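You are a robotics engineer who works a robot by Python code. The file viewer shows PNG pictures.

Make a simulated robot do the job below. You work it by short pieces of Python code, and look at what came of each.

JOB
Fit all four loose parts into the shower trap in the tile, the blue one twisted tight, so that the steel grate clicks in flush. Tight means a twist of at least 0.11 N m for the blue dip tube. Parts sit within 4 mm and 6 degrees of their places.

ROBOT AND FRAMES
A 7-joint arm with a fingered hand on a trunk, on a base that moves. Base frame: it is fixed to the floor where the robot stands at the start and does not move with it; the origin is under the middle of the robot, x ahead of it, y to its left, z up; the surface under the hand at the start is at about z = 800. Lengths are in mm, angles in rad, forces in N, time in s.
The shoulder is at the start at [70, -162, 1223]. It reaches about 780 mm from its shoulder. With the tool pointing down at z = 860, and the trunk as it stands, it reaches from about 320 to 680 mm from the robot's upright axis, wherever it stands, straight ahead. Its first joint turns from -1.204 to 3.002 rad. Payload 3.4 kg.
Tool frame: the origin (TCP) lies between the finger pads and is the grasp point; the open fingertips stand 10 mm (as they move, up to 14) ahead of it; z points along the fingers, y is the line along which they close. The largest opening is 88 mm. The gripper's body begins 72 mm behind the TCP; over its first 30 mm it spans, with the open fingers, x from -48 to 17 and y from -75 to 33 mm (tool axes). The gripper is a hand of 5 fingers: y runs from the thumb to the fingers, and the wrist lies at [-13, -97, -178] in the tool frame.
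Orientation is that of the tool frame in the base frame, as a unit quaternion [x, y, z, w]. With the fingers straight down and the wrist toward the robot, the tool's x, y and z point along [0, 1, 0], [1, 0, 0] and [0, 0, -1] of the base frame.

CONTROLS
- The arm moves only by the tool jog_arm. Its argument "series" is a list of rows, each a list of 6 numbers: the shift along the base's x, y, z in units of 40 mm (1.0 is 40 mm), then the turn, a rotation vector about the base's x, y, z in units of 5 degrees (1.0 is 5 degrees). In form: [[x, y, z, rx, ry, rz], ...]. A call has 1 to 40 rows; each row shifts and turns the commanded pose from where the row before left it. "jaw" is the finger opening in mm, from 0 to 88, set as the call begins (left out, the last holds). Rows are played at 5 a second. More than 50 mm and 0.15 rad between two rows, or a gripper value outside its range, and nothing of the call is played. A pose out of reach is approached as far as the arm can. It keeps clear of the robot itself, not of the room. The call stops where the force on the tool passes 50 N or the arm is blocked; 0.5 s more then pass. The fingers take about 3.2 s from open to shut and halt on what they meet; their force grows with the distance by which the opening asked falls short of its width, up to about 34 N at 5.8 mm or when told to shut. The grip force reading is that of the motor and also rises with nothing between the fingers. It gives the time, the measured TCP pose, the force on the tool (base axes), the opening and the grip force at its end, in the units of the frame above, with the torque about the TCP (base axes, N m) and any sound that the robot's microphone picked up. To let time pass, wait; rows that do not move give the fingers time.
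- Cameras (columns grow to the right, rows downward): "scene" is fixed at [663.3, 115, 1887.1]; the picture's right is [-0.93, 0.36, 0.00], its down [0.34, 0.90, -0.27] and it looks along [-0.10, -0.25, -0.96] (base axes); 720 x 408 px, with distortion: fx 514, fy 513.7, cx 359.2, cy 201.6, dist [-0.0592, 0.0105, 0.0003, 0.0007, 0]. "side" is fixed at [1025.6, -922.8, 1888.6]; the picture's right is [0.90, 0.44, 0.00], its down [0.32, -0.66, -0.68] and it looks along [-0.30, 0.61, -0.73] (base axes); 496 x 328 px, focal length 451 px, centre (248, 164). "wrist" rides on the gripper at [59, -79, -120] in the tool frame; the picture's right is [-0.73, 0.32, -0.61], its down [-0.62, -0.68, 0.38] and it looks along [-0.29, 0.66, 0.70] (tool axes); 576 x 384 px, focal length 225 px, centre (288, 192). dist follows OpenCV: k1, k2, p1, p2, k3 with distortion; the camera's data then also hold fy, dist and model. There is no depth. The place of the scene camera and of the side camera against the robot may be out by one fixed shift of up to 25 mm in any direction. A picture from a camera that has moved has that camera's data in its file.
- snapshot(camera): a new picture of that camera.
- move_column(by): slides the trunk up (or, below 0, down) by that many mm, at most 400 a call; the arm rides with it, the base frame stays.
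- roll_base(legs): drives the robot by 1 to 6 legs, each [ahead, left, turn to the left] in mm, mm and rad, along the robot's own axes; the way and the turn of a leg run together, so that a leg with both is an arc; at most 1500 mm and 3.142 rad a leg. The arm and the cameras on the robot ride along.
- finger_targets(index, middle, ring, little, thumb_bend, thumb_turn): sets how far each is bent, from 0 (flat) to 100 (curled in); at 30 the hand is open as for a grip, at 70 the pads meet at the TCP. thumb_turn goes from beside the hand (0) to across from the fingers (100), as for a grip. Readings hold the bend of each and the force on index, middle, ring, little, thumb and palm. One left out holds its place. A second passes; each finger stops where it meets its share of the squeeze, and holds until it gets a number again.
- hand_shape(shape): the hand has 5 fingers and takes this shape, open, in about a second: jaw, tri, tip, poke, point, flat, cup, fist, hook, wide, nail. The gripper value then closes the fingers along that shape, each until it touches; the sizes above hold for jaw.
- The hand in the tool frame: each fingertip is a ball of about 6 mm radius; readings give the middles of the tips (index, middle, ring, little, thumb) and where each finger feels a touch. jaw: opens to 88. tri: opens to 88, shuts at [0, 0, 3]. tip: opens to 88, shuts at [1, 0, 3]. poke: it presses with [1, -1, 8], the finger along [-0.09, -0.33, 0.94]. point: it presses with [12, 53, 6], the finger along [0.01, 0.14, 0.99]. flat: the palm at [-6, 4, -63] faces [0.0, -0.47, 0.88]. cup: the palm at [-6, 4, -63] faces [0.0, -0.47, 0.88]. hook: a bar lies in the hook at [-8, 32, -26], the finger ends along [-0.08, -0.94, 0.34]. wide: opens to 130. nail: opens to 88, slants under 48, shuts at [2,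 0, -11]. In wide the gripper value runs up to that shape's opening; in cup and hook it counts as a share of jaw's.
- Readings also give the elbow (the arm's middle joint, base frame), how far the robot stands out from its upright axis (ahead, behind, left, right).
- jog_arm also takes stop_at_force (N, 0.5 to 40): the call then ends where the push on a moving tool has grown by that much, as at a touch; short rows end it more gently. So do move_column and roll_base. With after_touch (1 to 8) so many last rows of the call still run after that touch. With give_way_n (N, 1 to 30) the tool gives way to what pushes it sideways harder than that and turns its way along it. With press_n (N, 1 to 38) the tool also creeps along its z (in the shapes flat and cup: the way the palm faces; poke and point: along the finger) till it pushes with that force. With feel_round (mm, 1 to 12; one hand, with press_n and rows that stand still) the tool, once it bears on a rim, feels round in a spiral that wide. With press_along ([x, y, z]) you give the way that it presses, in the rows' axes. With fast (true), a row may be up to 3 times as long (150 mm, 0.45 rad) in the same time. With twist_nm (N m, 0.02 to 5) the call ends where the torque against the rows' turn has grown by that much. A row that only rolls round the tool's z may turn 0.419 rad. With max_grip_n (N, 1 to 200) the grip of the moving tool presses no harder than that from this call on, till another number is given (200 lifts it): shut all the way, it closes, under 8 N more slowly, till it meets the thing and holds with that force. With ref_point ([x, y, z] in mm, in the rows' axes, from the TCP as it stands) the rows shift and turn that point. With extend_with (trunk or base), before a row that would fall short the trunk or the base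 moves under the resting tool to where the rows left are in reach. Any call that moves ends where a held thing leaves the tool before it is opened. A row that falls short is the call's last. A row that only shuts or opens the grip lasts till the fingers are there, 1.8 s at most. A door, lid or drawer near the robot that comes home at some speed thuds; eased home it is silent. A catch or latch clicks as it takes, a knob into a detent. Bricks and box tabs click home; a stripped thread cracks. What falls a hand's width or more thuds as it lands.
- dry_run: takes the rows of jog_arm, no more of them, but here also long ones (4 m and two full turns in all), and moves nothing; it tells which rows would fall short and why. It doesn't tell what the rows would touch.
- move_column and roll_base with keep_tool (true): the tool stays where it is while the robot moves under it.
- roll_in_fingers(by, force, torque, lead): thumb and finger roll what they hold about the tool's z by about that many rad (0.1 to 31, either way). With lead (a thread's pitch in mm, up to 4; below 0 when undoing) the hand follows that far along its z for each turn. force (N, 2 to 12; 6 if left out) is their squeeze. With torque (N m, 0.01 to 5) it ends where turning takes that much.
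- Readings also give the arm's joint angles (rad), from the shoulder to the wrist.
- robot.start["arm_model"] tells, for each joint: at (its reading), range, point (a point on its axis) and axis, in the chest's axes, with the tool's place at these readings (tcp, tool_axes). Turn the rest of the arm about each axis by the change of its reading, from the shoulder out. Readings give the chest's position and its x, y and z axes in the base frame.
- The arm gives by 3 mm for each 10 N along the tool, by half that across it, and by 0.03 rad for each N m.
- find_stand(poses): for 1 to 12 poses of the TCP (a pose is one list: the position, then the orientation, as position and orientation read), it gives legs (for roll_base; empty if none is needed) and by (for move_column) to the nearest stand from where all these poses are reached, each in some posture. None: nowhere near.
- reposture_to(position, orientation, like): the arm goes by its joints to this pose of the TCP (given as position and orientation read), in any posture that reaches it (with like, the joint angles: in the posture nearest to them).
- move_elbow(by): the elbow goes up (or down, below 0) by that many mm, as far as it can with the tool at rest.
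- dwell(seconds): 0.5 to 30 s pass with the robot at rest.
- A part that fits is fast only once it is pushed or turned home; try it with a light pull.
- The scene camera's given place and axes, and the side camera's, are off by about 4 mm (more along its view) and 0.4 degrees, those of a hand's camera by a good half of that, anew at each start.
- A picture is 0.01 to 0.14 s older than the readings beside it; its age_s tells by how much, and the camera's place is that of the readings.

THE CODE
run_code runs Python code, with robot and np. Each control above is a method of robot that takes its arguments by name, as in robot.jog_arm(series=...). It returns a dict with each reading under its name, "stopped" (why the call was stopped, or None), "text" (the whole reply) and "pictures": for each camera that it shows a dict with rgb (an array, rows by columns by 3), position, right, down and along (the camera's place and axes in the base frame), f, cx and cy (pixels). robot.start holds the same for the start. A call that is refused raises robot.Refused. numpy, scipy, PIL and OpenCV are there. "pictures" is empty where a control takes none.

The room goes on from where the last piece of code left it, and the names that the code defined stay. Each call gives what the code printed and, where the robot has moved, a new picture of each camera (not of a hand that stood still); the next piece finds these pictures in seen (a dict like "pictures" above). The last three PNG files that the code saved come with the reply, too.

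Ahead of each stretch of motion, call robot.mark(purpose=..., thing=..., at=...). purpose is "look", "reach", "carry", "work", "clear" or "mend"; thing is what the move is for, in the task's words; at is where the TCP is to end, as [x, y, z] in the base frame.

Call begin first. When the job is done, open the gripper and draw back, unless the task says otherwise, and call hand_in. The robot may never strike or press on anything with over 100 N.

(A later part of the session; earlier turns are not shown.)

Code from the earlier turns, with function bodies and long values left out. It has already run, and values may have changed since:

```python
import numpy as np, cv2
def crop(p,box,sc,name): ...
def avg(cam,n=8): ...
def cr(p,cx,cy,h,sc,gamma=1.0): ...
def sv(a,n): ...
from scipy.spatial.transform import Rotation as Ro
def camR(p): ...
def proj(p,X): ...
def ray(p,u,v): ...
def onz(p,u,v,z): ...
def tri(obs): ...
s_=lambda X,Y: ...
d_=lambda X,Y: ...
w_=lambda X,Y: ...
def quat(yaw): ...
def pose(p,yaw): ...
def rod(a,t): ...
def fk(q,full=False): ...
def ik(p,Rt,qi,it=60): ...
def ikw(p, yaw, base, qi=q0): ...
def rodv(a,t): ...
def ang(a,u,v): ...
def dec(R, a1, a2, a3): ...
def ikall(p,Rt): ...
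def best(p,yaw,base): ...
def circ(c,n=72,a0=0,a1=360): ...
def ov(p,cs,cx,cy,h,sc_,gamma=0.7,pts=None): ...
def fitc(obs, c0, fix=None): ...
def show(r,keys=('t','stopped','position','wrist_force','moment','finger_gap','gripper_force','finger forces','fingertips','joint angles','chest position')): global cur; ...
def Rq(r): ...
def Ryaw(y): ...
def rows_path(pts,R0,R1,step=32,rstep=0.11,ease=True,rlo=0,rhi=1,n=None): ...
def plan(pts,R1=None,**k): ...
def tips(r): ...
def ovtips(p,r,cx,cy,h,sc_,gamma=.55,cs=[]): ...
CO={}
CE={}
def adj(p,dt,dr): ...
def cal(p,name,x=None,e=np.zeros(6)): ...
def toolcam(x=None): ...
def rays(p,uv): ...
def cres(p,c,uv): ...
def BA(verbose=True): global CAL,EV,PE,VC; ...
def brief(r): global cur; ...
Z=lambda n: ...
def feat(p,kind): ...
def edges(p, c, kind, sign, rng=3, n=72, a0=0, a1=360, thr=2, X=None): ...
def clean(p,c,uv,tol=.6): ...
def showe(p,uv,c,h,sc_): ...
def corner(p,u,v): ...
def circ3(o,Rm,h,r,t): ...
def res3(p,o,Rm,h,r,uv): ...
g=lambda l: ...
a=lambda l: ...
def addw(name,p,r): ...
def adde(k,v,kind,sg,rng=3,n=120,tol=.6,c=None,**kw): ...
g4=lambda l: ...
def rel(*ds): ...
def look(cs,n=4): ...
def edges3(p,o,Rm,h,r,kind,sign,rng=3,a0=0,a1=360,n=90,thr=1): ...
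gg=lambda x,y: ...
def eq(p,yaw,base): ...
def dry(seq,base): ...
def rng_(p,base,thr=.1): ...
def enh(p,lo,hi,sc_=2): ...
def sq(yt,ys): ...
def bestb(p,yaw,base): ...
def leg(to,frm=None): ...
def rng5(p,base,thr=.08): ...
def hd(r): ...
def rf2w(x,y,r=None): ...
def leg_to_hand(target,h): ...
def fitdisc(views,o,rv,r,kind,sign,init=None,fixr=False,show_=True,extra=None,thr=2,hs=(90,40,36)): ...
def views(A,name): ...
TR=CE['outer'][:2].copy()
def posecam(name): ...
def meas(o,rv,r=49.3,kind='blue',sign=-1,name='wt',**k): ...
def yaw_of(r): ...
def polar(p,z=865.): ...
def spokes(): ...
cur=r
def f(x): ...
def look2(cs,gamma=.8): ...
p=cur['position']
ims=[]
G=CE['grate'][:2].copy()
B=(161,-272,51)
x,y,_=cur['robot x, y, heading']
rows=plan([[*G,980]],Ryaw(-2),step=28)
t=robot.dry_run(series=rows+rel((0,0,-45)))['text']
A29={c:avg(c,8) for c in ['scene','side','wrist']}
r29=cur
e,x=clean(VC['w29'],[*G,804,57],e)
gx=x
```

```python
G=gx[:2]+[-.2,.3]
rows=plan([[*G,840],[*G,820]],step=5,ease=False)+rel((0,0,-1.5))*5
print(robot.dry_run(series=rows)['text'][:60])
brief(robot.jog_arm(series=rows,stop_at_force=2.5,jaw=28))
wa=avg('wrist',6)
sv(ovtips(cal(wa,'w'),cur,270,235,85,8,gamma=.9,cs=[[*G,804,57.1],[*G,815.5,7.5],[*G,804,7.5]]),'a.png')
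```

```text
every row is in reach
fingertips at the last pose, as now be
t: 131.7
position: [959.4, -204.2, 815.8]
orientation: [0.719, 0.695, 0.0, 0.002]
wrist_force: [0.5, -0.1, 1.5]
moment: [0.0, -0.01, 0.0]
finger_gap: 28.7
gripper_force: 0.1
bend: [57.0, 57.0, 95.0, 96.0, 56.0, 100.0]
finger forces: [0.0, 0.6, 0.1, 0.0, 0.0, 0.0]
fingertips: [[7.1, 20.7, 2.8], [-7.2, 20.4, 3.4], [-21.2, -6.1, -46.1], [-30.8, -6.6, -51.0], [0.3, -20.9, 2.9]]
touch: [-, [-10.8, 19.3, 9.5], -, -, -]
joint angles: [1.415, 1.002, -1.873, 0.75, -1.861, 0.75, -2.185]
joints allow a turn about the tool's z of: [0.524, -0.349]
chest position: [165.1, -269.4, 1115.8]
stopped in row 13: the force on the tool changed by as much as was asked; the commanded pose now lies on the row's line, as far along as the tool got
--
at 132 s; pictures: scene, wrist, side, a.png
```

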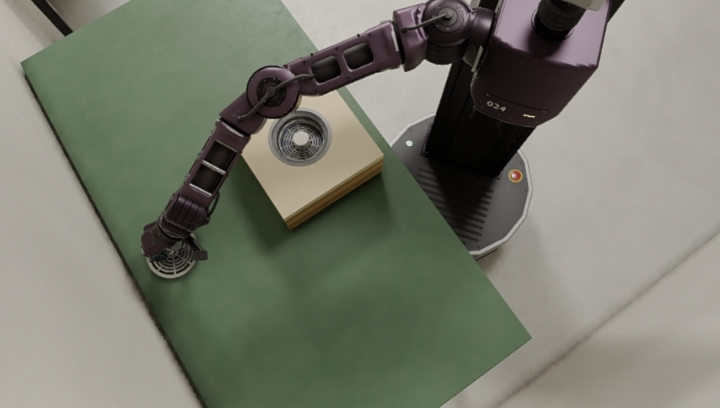

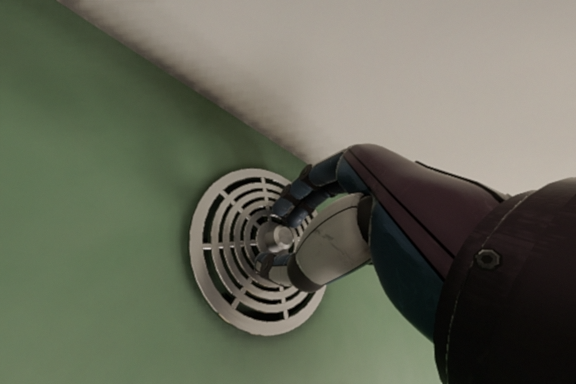

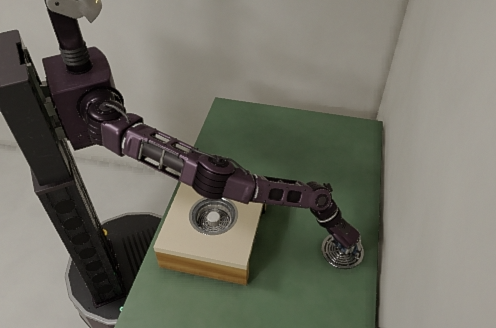

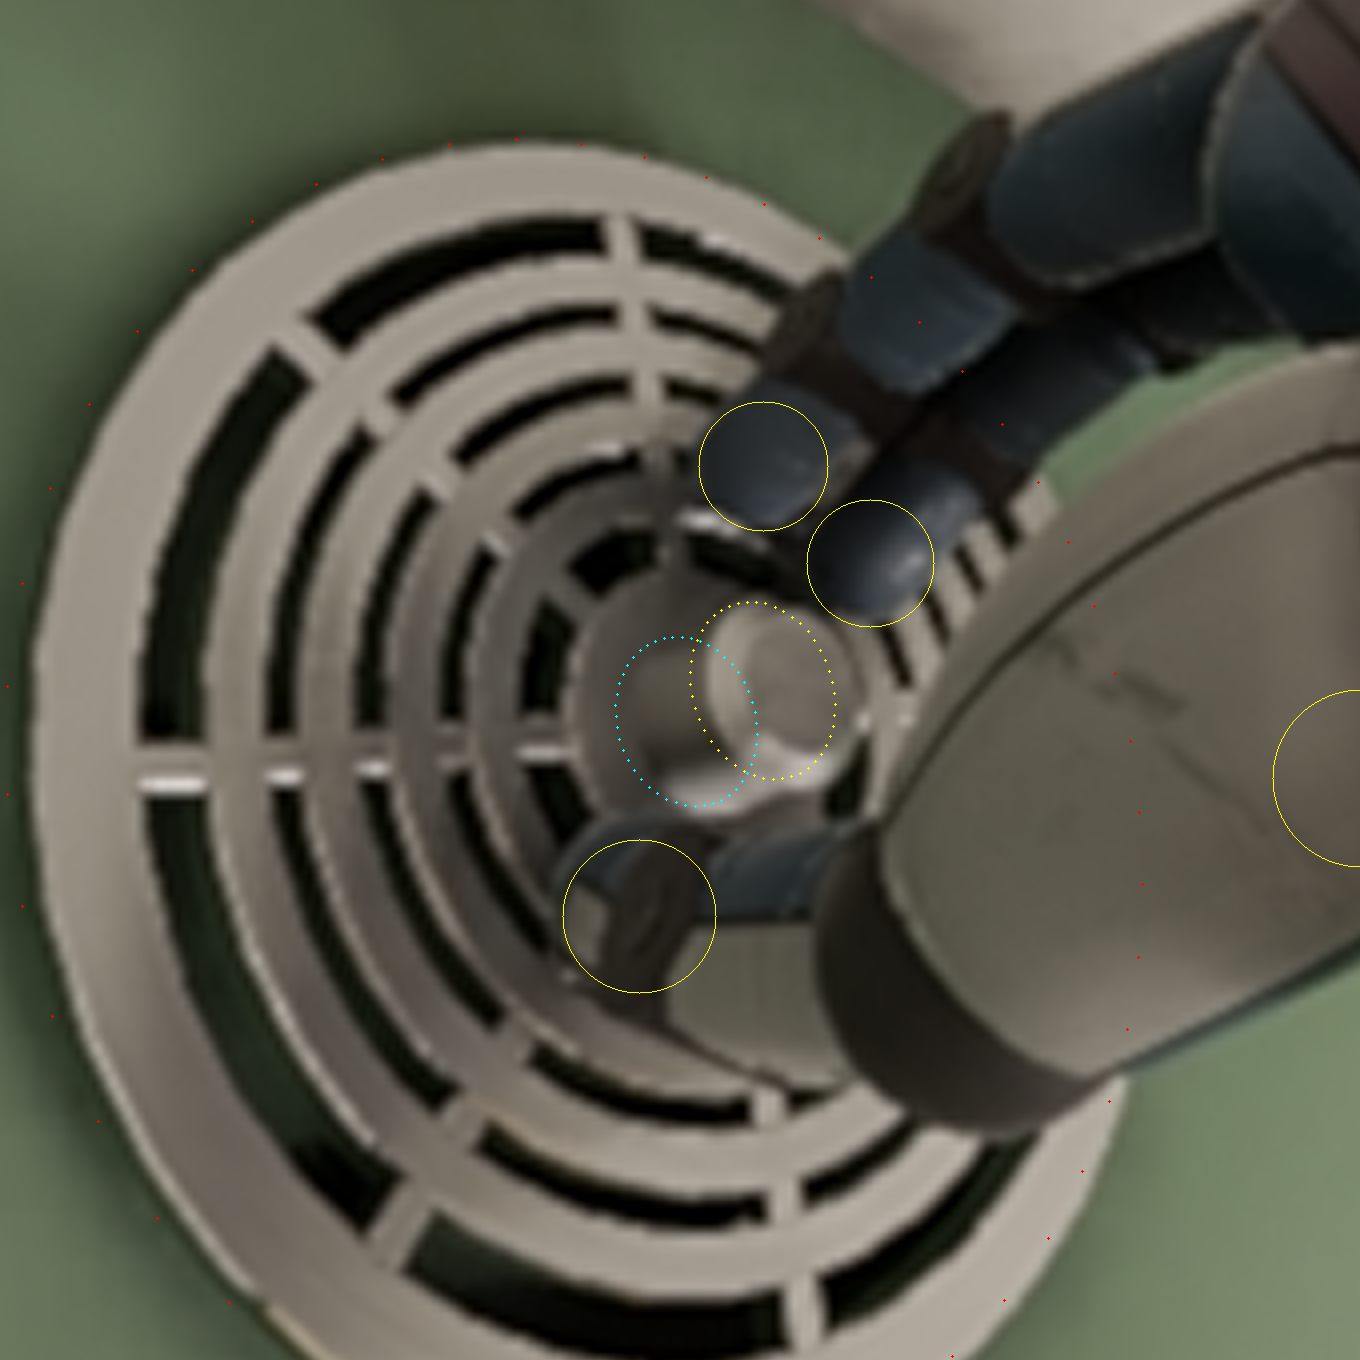

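```python
brief(robot.jog_arm(series=rel((0,-1,0),(0,0,-.3),(0,0,-.3))+Z(7),jaw=0,max_grip_n=14))
wg=avg('wrist',6); rg_=cur
sv(ovtips(cal(wg,'w'),cur,270,245,100,6,gamma=.8,cs=[[*G,805.5,57.1]]),'a.png')
```

```text
t: 133.8
position: [960.0, -204.4, 816.1]
orientation: [0.72, 0.694, 0.0, 0.001]
wrist_force: [-0.9, -0.3, 0.2]
mean force: [0.56, -0.31, 1.45]
moment: [-0.01, -0.05, -0.02]
finger_gap: 8.2
gripper_force: 13.8
bend: [69.0, 67.0, 99.0, 100.0, 64.0, 100.0]
finger forces: [5.5, 7.7, 0.1, 0.0, 12.7, 0.1]
fingertips: [[7.9, 6.8, 3.0], [-6.8, 8.9, 2.6], [-21.0, -5.7, -51.9], [-31.2, -5.7, -57.9], [0.5, -12.3, 2.3]]
touch: [[6.1, 4.7, 4.2], [-3.4, 6.5, 4.2], -, -, [0.5, -8.2, 1.8]]
joint angles: [1.415, 1.004, -1.873, 0.752, -1.861, 0.749, -2.185]
joints allow a turn about the tool's z of: [0.524, -0.349]
chest position: [165.0, -269.5, 1115.9]
--
at 134 s; pictures: scene, wrist, side, a.png
```

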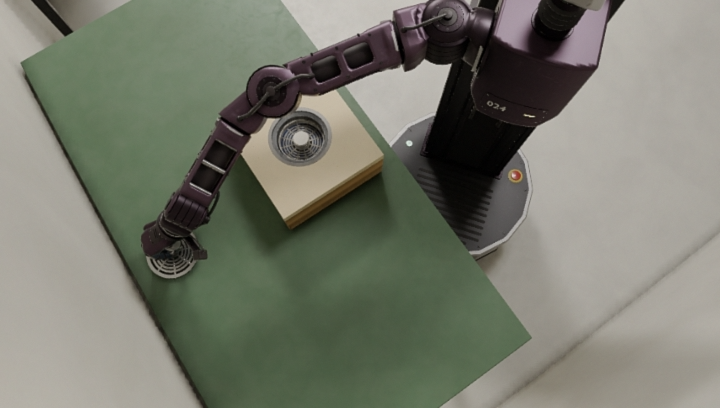

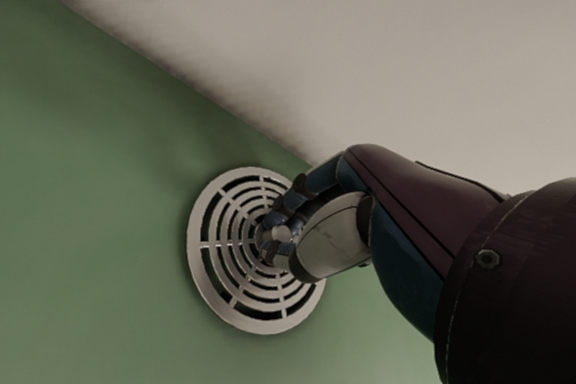

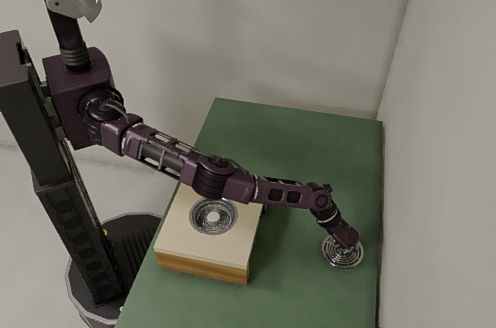

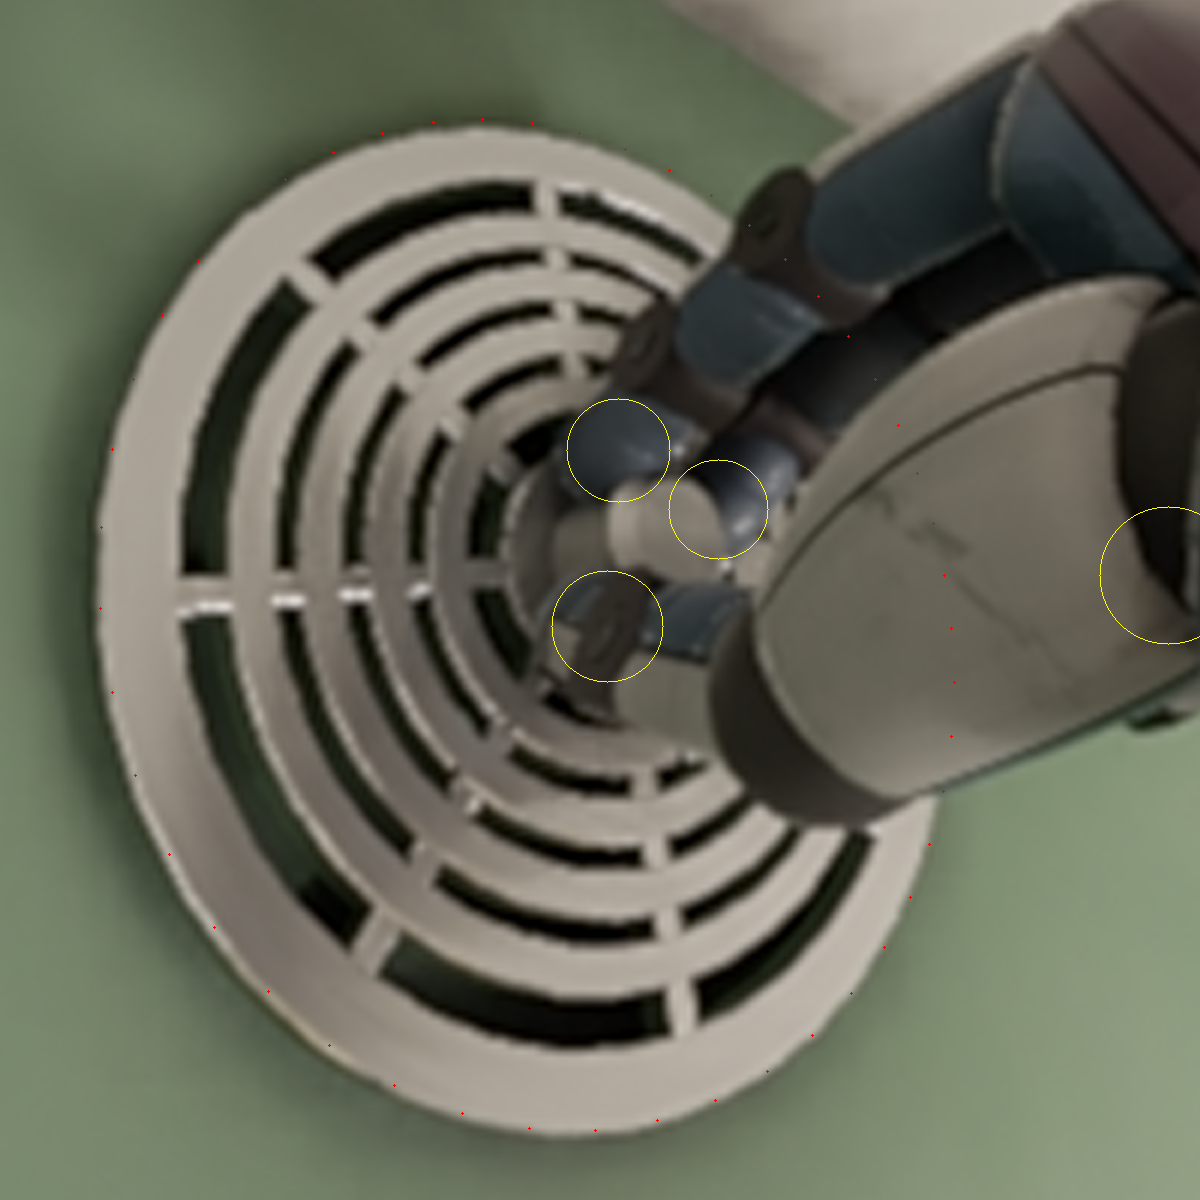

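```python
robot.mark(purpose='carry',thing='steel grate',at=[*TR,911])
brief(robot.jog_arm(series=rel((0,0,3),(0,0,6),(0,0,7))))
wa=avg('wrist',6)
sv(ovtips(cal(wa,'w'),cur,270,245,100,6,gamma=.8,cs=[[*G,805.5+16,57.1]]),'a.png')
```

```text
t: 134.9
position: [961.2, -205.4, 832.2]
orientation: [0.72, 0.694, 0.0, 0.001]
wrist_force: [-0.2, 0.2, -1.7]
moment: [0.0, 0.01, -0.01]
finger_gap: 8.1
gripper_force: 14.0
bend: [69.0, 67.0, 100.0, 100.0, 64.0, 100.0]
finger forces: [5.0, 7.4, 0.0, 0.0, 12.1, 0.0]
fingertips: [[7.9, 6.8, 3.0], [-6.8, 8.9, 2.6], [-20.9, -4.0, -55.2], [-31.0, -5.5, -59.4], [0.8, -12.5, 1.3]]
touch: [[6.1, 5.5, 2.8], [-4.6, 5.9, 4.2], -, -, [-0.3, -8.6, 1.8]]
joint angles: [1.457, 1.026, -1.869, 0.787, -1.873, 0.787, -2.19]
joints allow a turn about the tool's z of: [0.524, -0.349]
chest position: [166.4, -270.5, 1116.0]
--
at 135 s; pictures: scene, wrist, side, a.png
```

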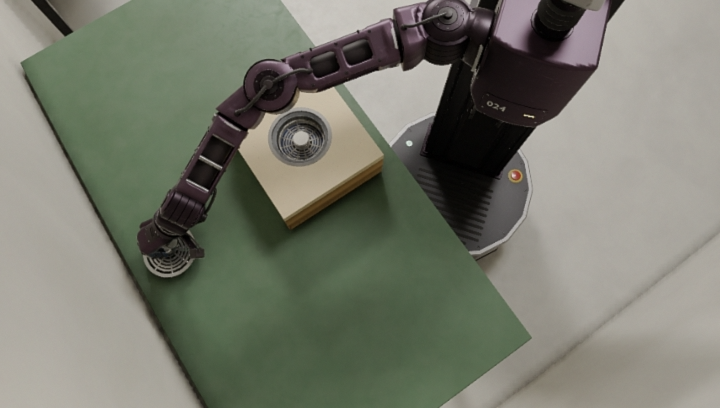

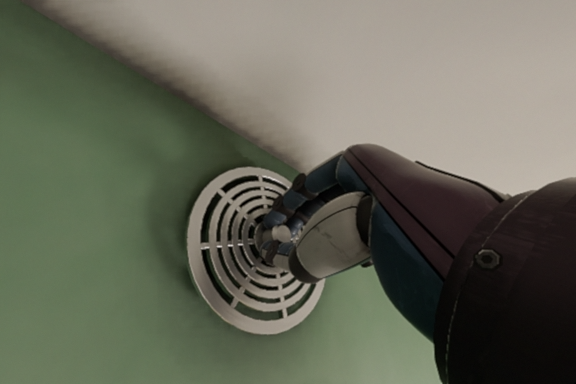

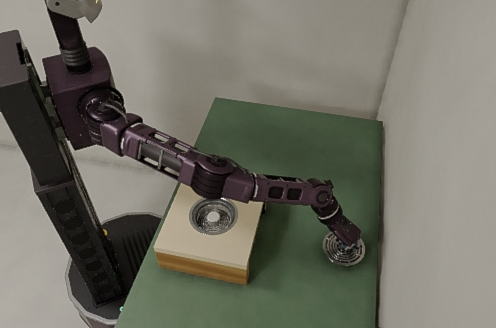

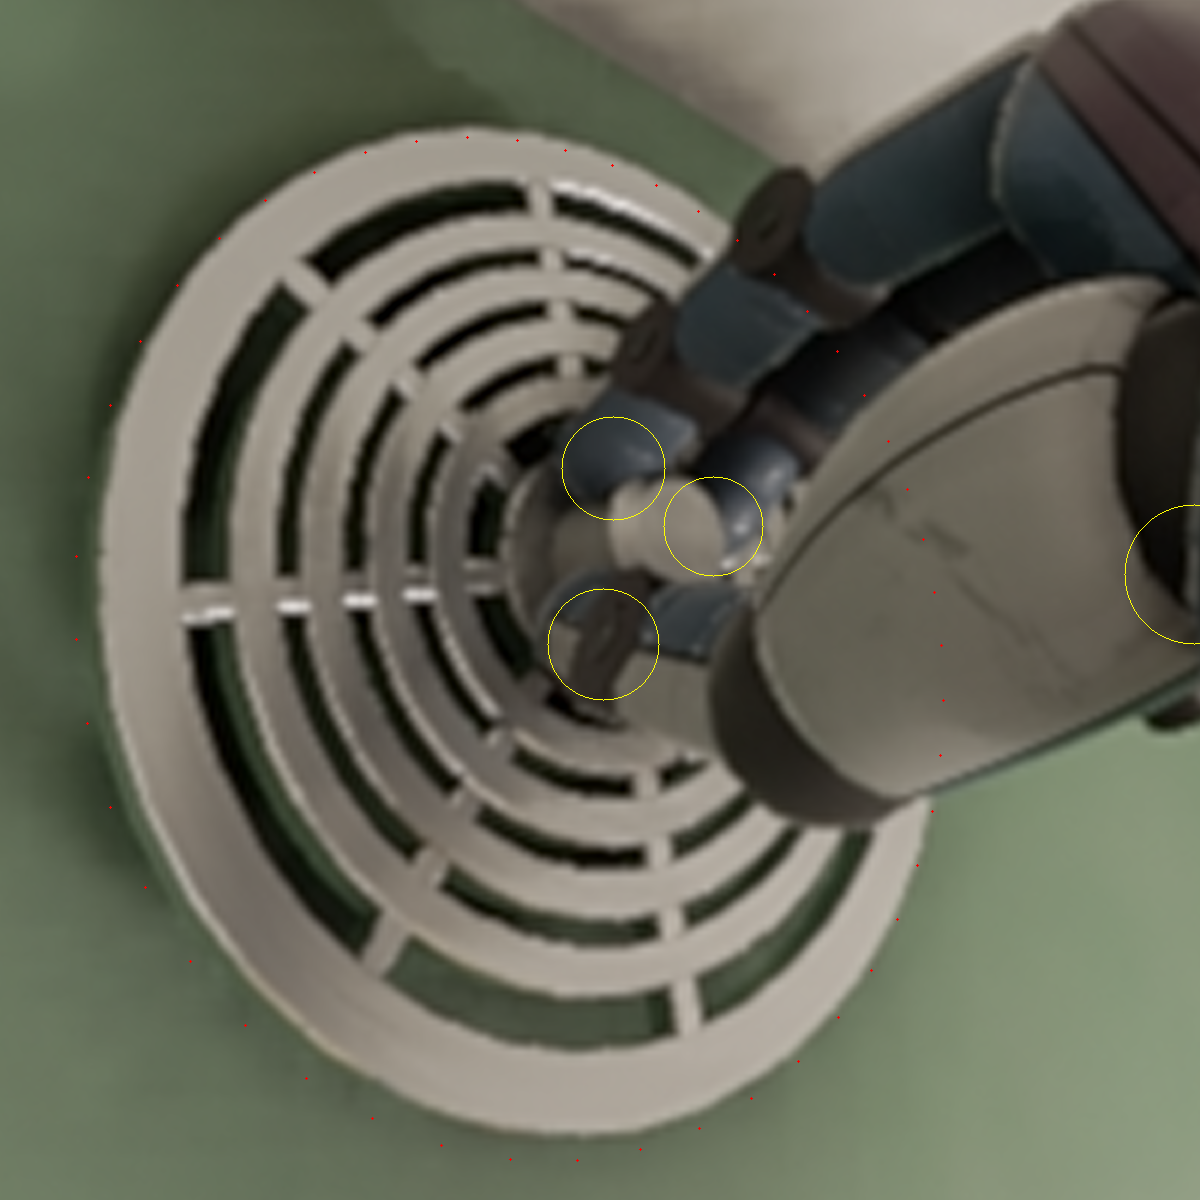

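```python
brief(robot.move_column(by=116))
rows=plan([[*rf2w(495,-415),950]],Ryaw(hd(cur)-38),step=24)
t=robot.dry_run(series=rows+rel((0,0,-50)))['text']; print(t[:80])
if t.startswith('every') and cur['finger forces'][4]>6:
    brief(robot.jog_arm(series=rows))
    if cur['finger forces'][4]>6:
        show(robot.roll_base(legs=[leg_to_hand(TR,29)]))
        p=cur['position']
        A30=look2([CE['outer'],[p[0],p[1],p[2]-10.3,57.1]])
```

```text
t: 136.9
position: [960.1, -205.7, 947.4]
orientation: [0.719, 0.695, 0.0, 0.001]
wrist_force: [-1.8, 0.3, -1.9]
moment: [0.01, -0.01, 0.03]
finger_gap: 8.6
gripper_force: 13.9
bend: [69.0, 67.0, 100.0, 100.0, 63.0, 100.0]
finger forces: [6.8, 8.2, 0.1, 0.1, 12.5, 0.0]
fingertips: [[7.9, 6.8, 3.0], [-6.8, 8.9, 2.6], [-20.9, -4.0, -55.2], [-31.0, -5.5, -59.4], [0.6, -12.3, 2.7]]
touch: [[4.5, 4.9, 2.6], [-5.0, 6.9, 3.1], -, -, [0.0, -8.7, 1.8]]
joint angles: [1.457, 1.028, -1.878, 0.789, -1.869, 0.782, -2.187]
chest position: [166.8, -270.6, 1232.6]
--
every row is in reach
fingertips at the last pose, as now bent (base frame): [[8
t: 139.3
position: [795.2, -145.6, 952.2]
orientation: [0.624, 0.782, -0.001, -0.002]
wrist_force: [-0.3, 0.5, -1.8]
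moment: [-0.01, 0.0, 0.01]
finger_gap: 7.6
gripper_force: 13.9
bend: [69.0, 67.0, 100.0, 100.0, 64.0, 100.0]
finger forces: [5.7, 6.9, 0.0, 0.0, 11.9, 0.1]
fingertips: [[7.9, 6.8, 3.0], [-7.8, 9.4, 4.2], [-20.9, -4.0, -55.2], [-31.0, -5.5, -59.4], [0.6, -12.3, 2.7]]
touch: [[5.4, 4.8, 2.5], [-4.8, 7.4, 3.7], -, -, [0.1, -7.8, 1.4]]
joint angles: [1.539, 1.288, -1.89, 1.77, -2.337, 1.054, -1.688]
joints allow a turn about the tool's z of: [1.396, -0.698]
chest position: [166.2, -270.2, 1233.1]
--
stand [ -10.64 -191.1 ] 29 N -53.176834484077375
t: 141.3
position: [622.4, -307.4, 952.3]
orientation: [0.757, 0.653, 0.002, 0.0]
wrist_force: [-0.2, 0.0, -1.2]
moment: [0.03, -0.03, 0.01]
finger_gap: 7.7
gripper_force: 14.2
shape: tri
bend: [69.0, 67.0, 100.0, 100.0, 64.0, 100.0]
finger forces: [6.9, 10.1, 0.1, 0.0, 13.3, 0.1]
fingertips: [[7.9, 6.8, 3.0], [-6.6, 8.4, 3.9], [-20.9, -4.0, -55.2], [-31.0, -5.5, -59.4], [0.6, -12.3, 2.7]]
touch: [[5.3, 5.0, 3.3], [-3.4, 6.9, 3.6], -, -, [0.4, -9.6, 1.6]]
joint angles: [1.538, 1.292, -1.89, 1.775, -2.346, 1.052, -1.679]
elbow: [371.6, -497.4, 1220.4]
trunk travel left (down, up): [-719.0, 221.0]
robot x, y, heading: [-9.8, -194.6, 0.514]
stands out: [531.0, 261.0, 261.0, 518.0]
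chest position: [-8.3, -196.6, 1231.9]
chest axes: [[0.8709, 0.4915, -0.0002], [-0.4915, 0.8709, 0.0017], [0.001, -0.0014, 1.0]]
outer wt 60 [ 623.17 -316.31   65.49]
cam corr [-0.18  0.58 -0.71]
at 141 s; pictures: scene, wrist, side, a.png, b.png
```

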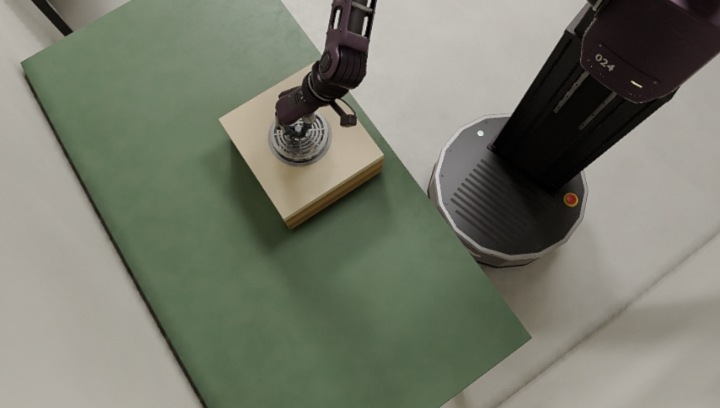

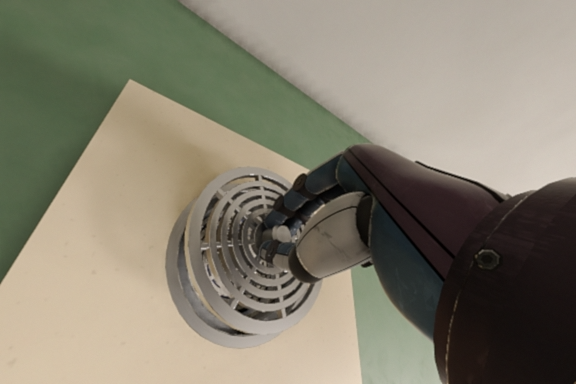

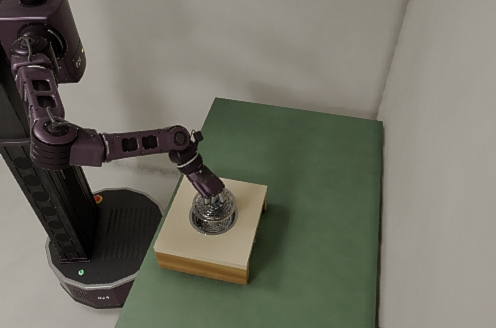

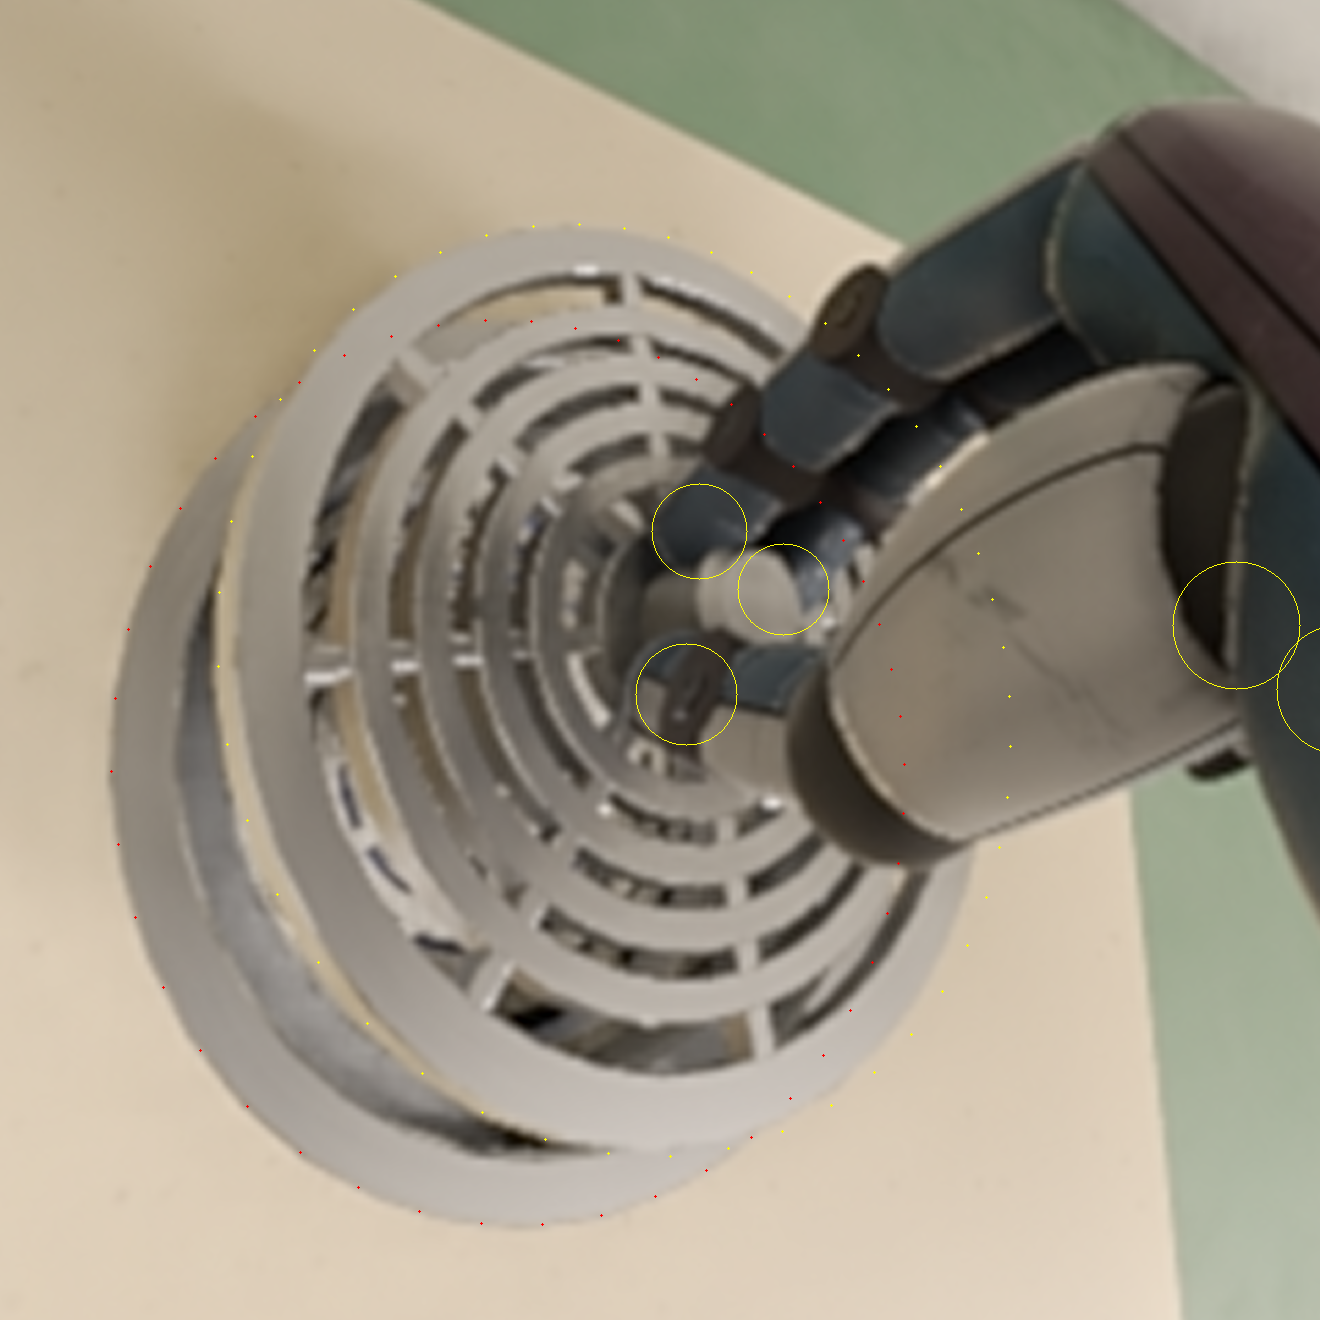

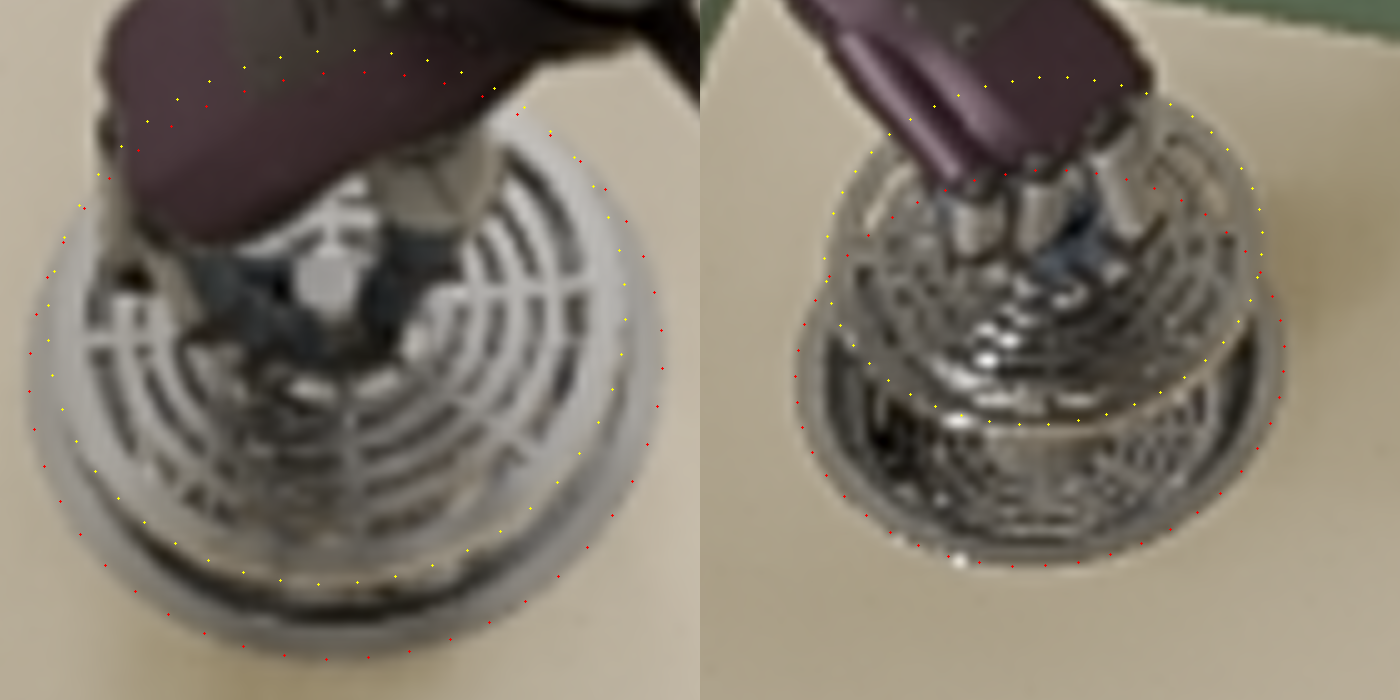

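```python
p=cur['position']; vs=views(A30,'wt')
e=CO['outer']['wt']; X=np.array([onz(VC['wt'],u,v,901) for u,v in e]); an=np.degrees(np.arctan2(X[:,1]-TR[1],X[:,0]-TR[0]))%360; print(np.round(an))
CO['outer']['wt']=e[(an>45)&(an<215)]; posecam('wt'); vs=views(A30,'wt')
kn=tri([(vs[0],145+762/5.5,125+590/5.5),(vs[1],265+32.6,100+28.0)]); print('knob top',kn)
xg,Rg=fitdisc(vs[:1],[p[0],p[1]-.5,p[2]-10.5],[0,0],56.6,'warm',1,fixr=True,hs=(100,))
print('knob pred',xg[:3]+Rg[:,2]*12)
# the same fit while it lay on the table, for the fit's own bias
x0g,_=fitdisc([cal(wg,'w')],[*G,805.5],[0,0],56.6,'lum',-1,fixr=True,hs=(100,),show_=False); print(rg_['position'])
```

```text
[ 19.  31.  34.  37.  40.  67.  73.  76.  79.  82.  85.  88.  91.  93.  96.  99. 102. 105. 108. 111. 114. 117. 120. 123. 126. 129. 132. 135. 138.
 141. 144. 147. 149. 152. 155. 158. 161. 164. 167. 170. 173. 176. 179. 182. 185. 188. 191. 194. 197. 200. 203. 206. 209. 212. 215. 218. 221. 224.
 227. 318.]
cam corr [-0.15  0.58 -0.85]
knob top (array([ 622.71, -307.19,  957.35]), [array([0.6, 0.3]), array([0. , 0.2])])
disc [ 622.67 -307.65  940.61] tilt deg [3.19 0.97] r 56.6 [87] 0.13
knob pred [ 622.87 -308.32  952.59]
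disc [ 958.97 -204.81  805.08] tilt deg [-0.25 -0.02] r 56.6 [95] 0.11
[960.0, -204.4, 816.1]
at 141 s; pictures: c.png
```

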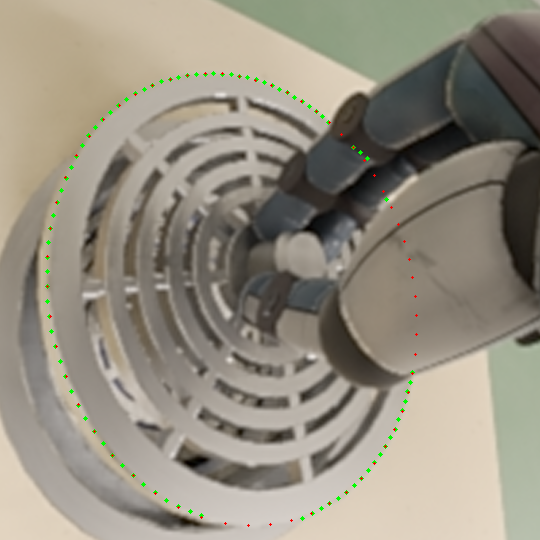

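```python
ref=xg[:3]-np.array(cur['position'])
rows=rows_path([xg[:3],[*TR,922],[*TR,911]],Ro.identity(),Ro.from_rotvec([-xg[3]*.95,-xg[4],0]),step=6,rhi=.7)
brief(robot.jog_arm(series=rows+Z(1),ref_point=ref.tolist()))
def gr(z):
    A={c:avg(c,8) for c in ['scene','side','wrist']}; addw('wt',A['wrist'],cur)
    e=edges(VC['wt'],CE['outer'],'warm',1,rng=3,n=100,a0=25,a1=235); e,x=clean(VC['wt'],CE['outer'],e); CO['outer']['wt']=e; print(len(e),x); posecam('wt')
    vs=views(A,'wt'); x,R=fitdisc(vs[:1],[*TR,z],[0,0],56.6,'warm',1,fixr=True,hs=(100,))
    cs=[CE['outer'],[*TR,z,56.6]]
    sv(ovtips(VC['wt'],cur,260,245,115,6,gamma=.8,cs=cs),'a.png')
    sv(np.hstack([ov(vs[1],cs,300,135,35,10,.8),ov(vs[2],cs,214,213,35,10,.8)]),'b.png'); return x,R,A
xg,Rg,A31=gr(911)
```

```text
t: 143.2
position: [622.8, -315.4, 921.9]
orientation: [0.757, 0.652, -0.009, 0.024]
wrist_force: [0.6, 0.5, -1.9]
moment: [0.02, -0.01, 0.04]
finger_gap: 7.7
gripper_force: 14.3
bend: [69.0, 67.0, 100.0, 100.0, 64.0, 100.0]
finger forces: [6.9, 10.1, 0.0, 0.0, 13.2, 0.1]
fingertips: [[7.9, 6.8, 3.0], [-6.6, 8.4, 3.9], [-20.9, -4.0, -55.2], [-31.0, -5.5, -59.4], [0.6, -12.3, 2.7]]
touch: [[4.7, 4.7, 3.3], [-3.7, 7.0, 3.5], -, -, [0.5, -8.9, 1.5]]
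joint angles: [1.468, 1.258, -1.915, 1.745, -2.442, 1.037, -1.614]
joints allow a turn about the tool's z of: [1.396, -0.698]
chest position: [-8.0, -196.5, 1232.5]
--
100 [ 621.29 -315.42   64.91]
cam corr [0.8  0.37 0.44]
disc [ 611.21 -303.88  918.47] tilt deg [-3.46 -5.27] r 56.6 [50] 0.28
at 143 s; pictures: scene, wrist, side, c.png, a.png, b.png
```

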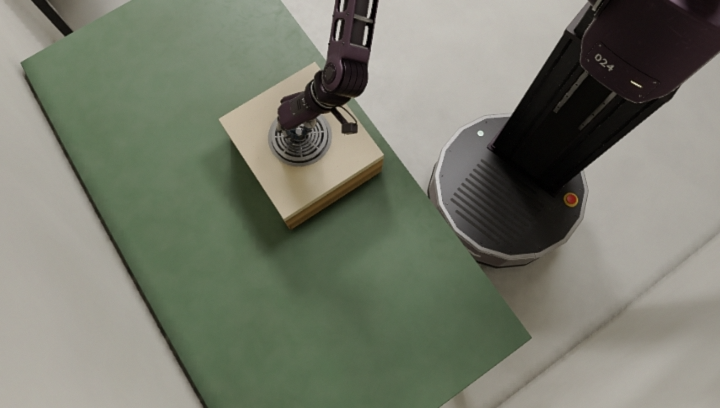

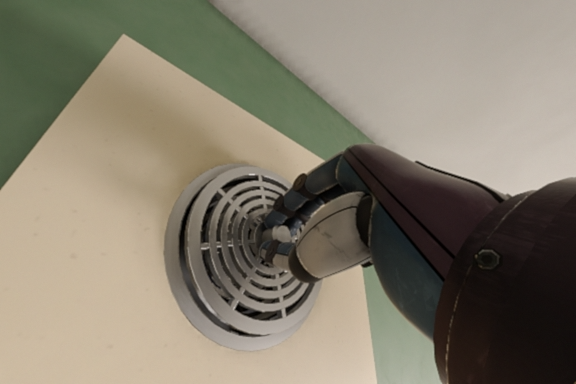

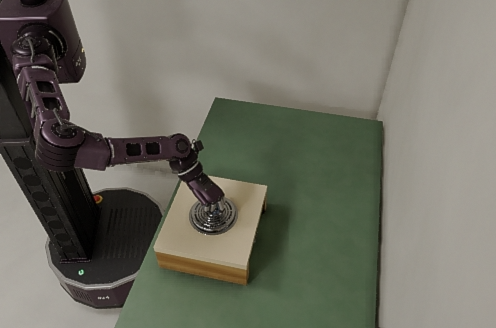

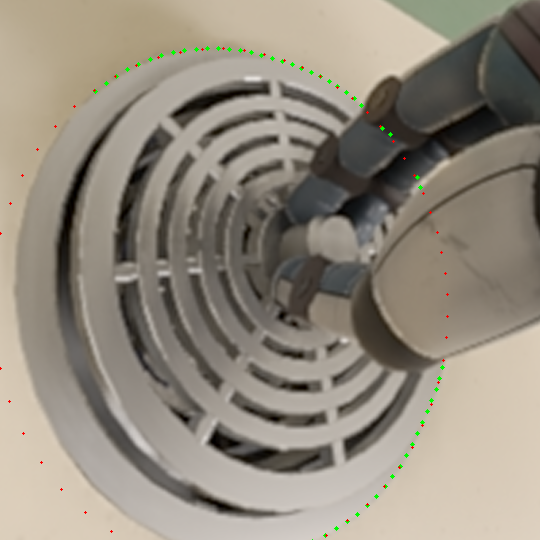

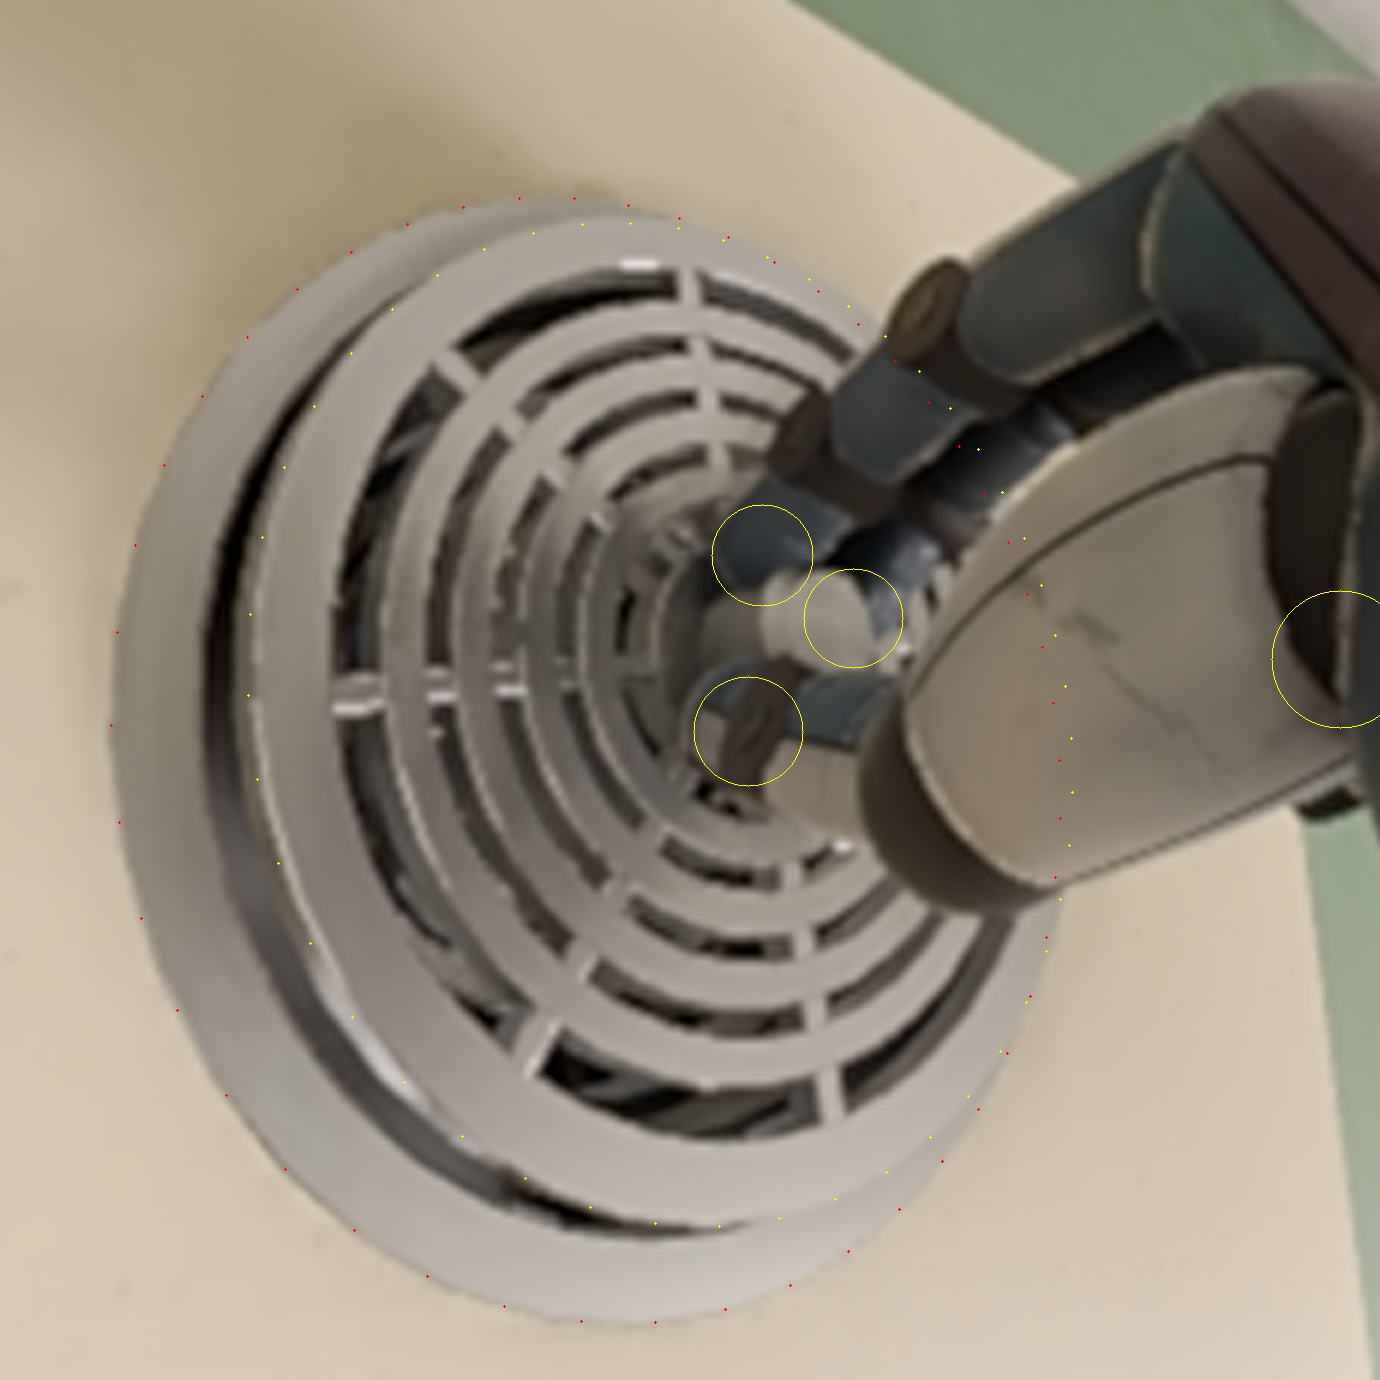

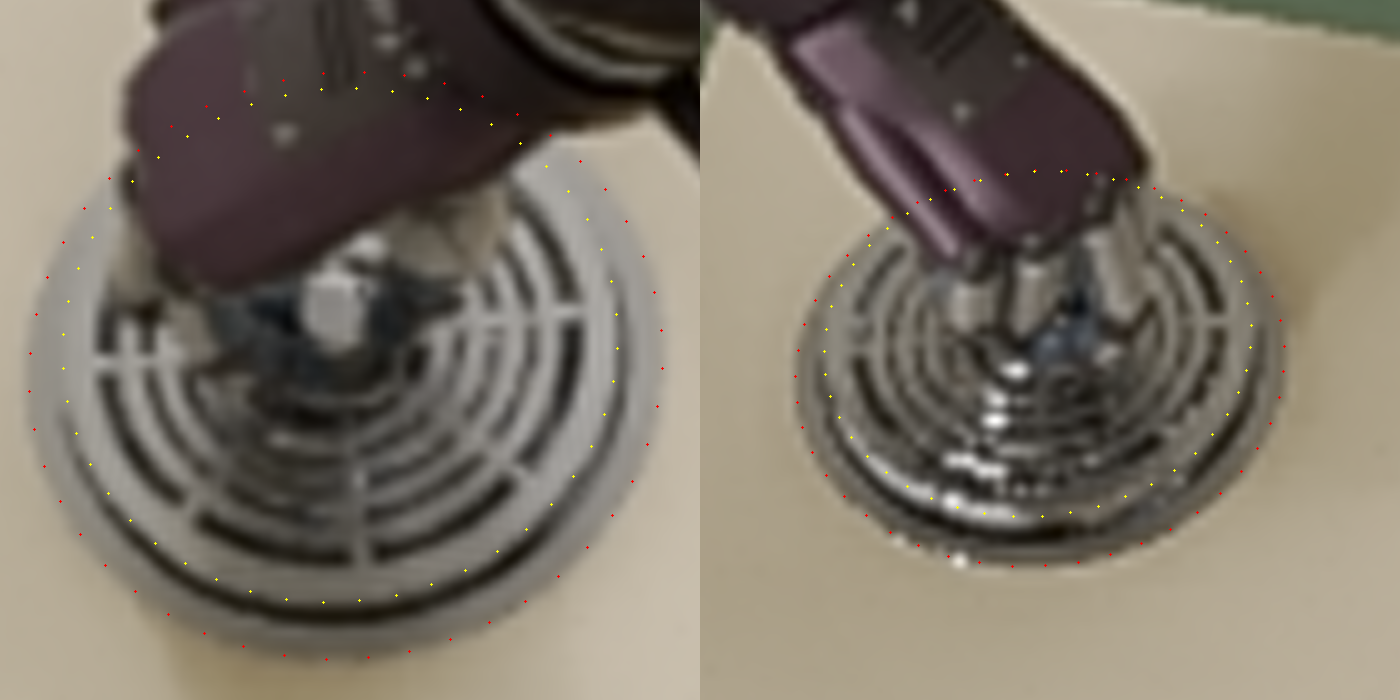

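```python
brief(robot.jog_arm(series=rel((-.6,0,-1.5))+rel((0,0,-1.5))*8,stop_at_force=6))
def gr(z):
    A={c:avg(c,8) for c in ['scene','side','wrist']}; addw('wt',A['wrist'],cur)
    e=edges(VC['wt'],CE['outer'],'warm',1,rng=3,n=100,a0=0,a1=250); e,x=clean(VC['wt'],CE['outer'],e); CO['outer']['wt']=e; print(len(e),x); posecam('wt')
    vs=views(A,'wt'); cs=[CE['outer'],[*TR,z,56.6]]
    sv(ovtips(VC['wt'],cur,260,245,115,6,gamma=.8,cs=cs),'a.png')
    sv(np.hstack([ov(vs[1],cs,300,135,35,10,.8),ov(vs[2],cs,214,213,35,10,.8)]),'b.png'); return A
A32=gr(901)
```

```text
t: 145.5
position: [623.6, -315.8, 910.3]
orientation: [0.757, 0.653, -0.008, 0.024]
wrist_force: [-0.8, -0.8, 4.2]
moment: [0.02, 0.02, 0.02]
finger_gap: 8.2
gripper_force: 14.3
bend: [68.0, 66.0, 100.0, 100.0, 64.0, 100.0]
finger forces: [7.2, 10.7, 0.1, 0.1, 16.0, 0.0]
fingertips: [[7.7, 8.3, 2.2], [-6.6, 10.0, 3.4], [-20.9, -4.0, -55.2], [-31.0, -5.5, -59.4], [0.6, -12.3, 2.7]]
touch: [[4.2, 5.0, 2.2], [-3.6, 7.0, 4.4], -, -, [1.3, -8.6, 2.5]]
joint angles: [1.436, 1.244, -1.918, 1.723, -2.468, 1.011, -1.587]
joints allow a turn about the tool's z of: [1.571, -0.698]
chest position: [-7.3, -196.0, 1232.1]
heard: snap
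--
100 [ 623.33 -315.45   64.98]
cam corr [-1.01  0.38  0.28]
at 146 s; pictures: scene, wrist, side, a.png, b.png
```

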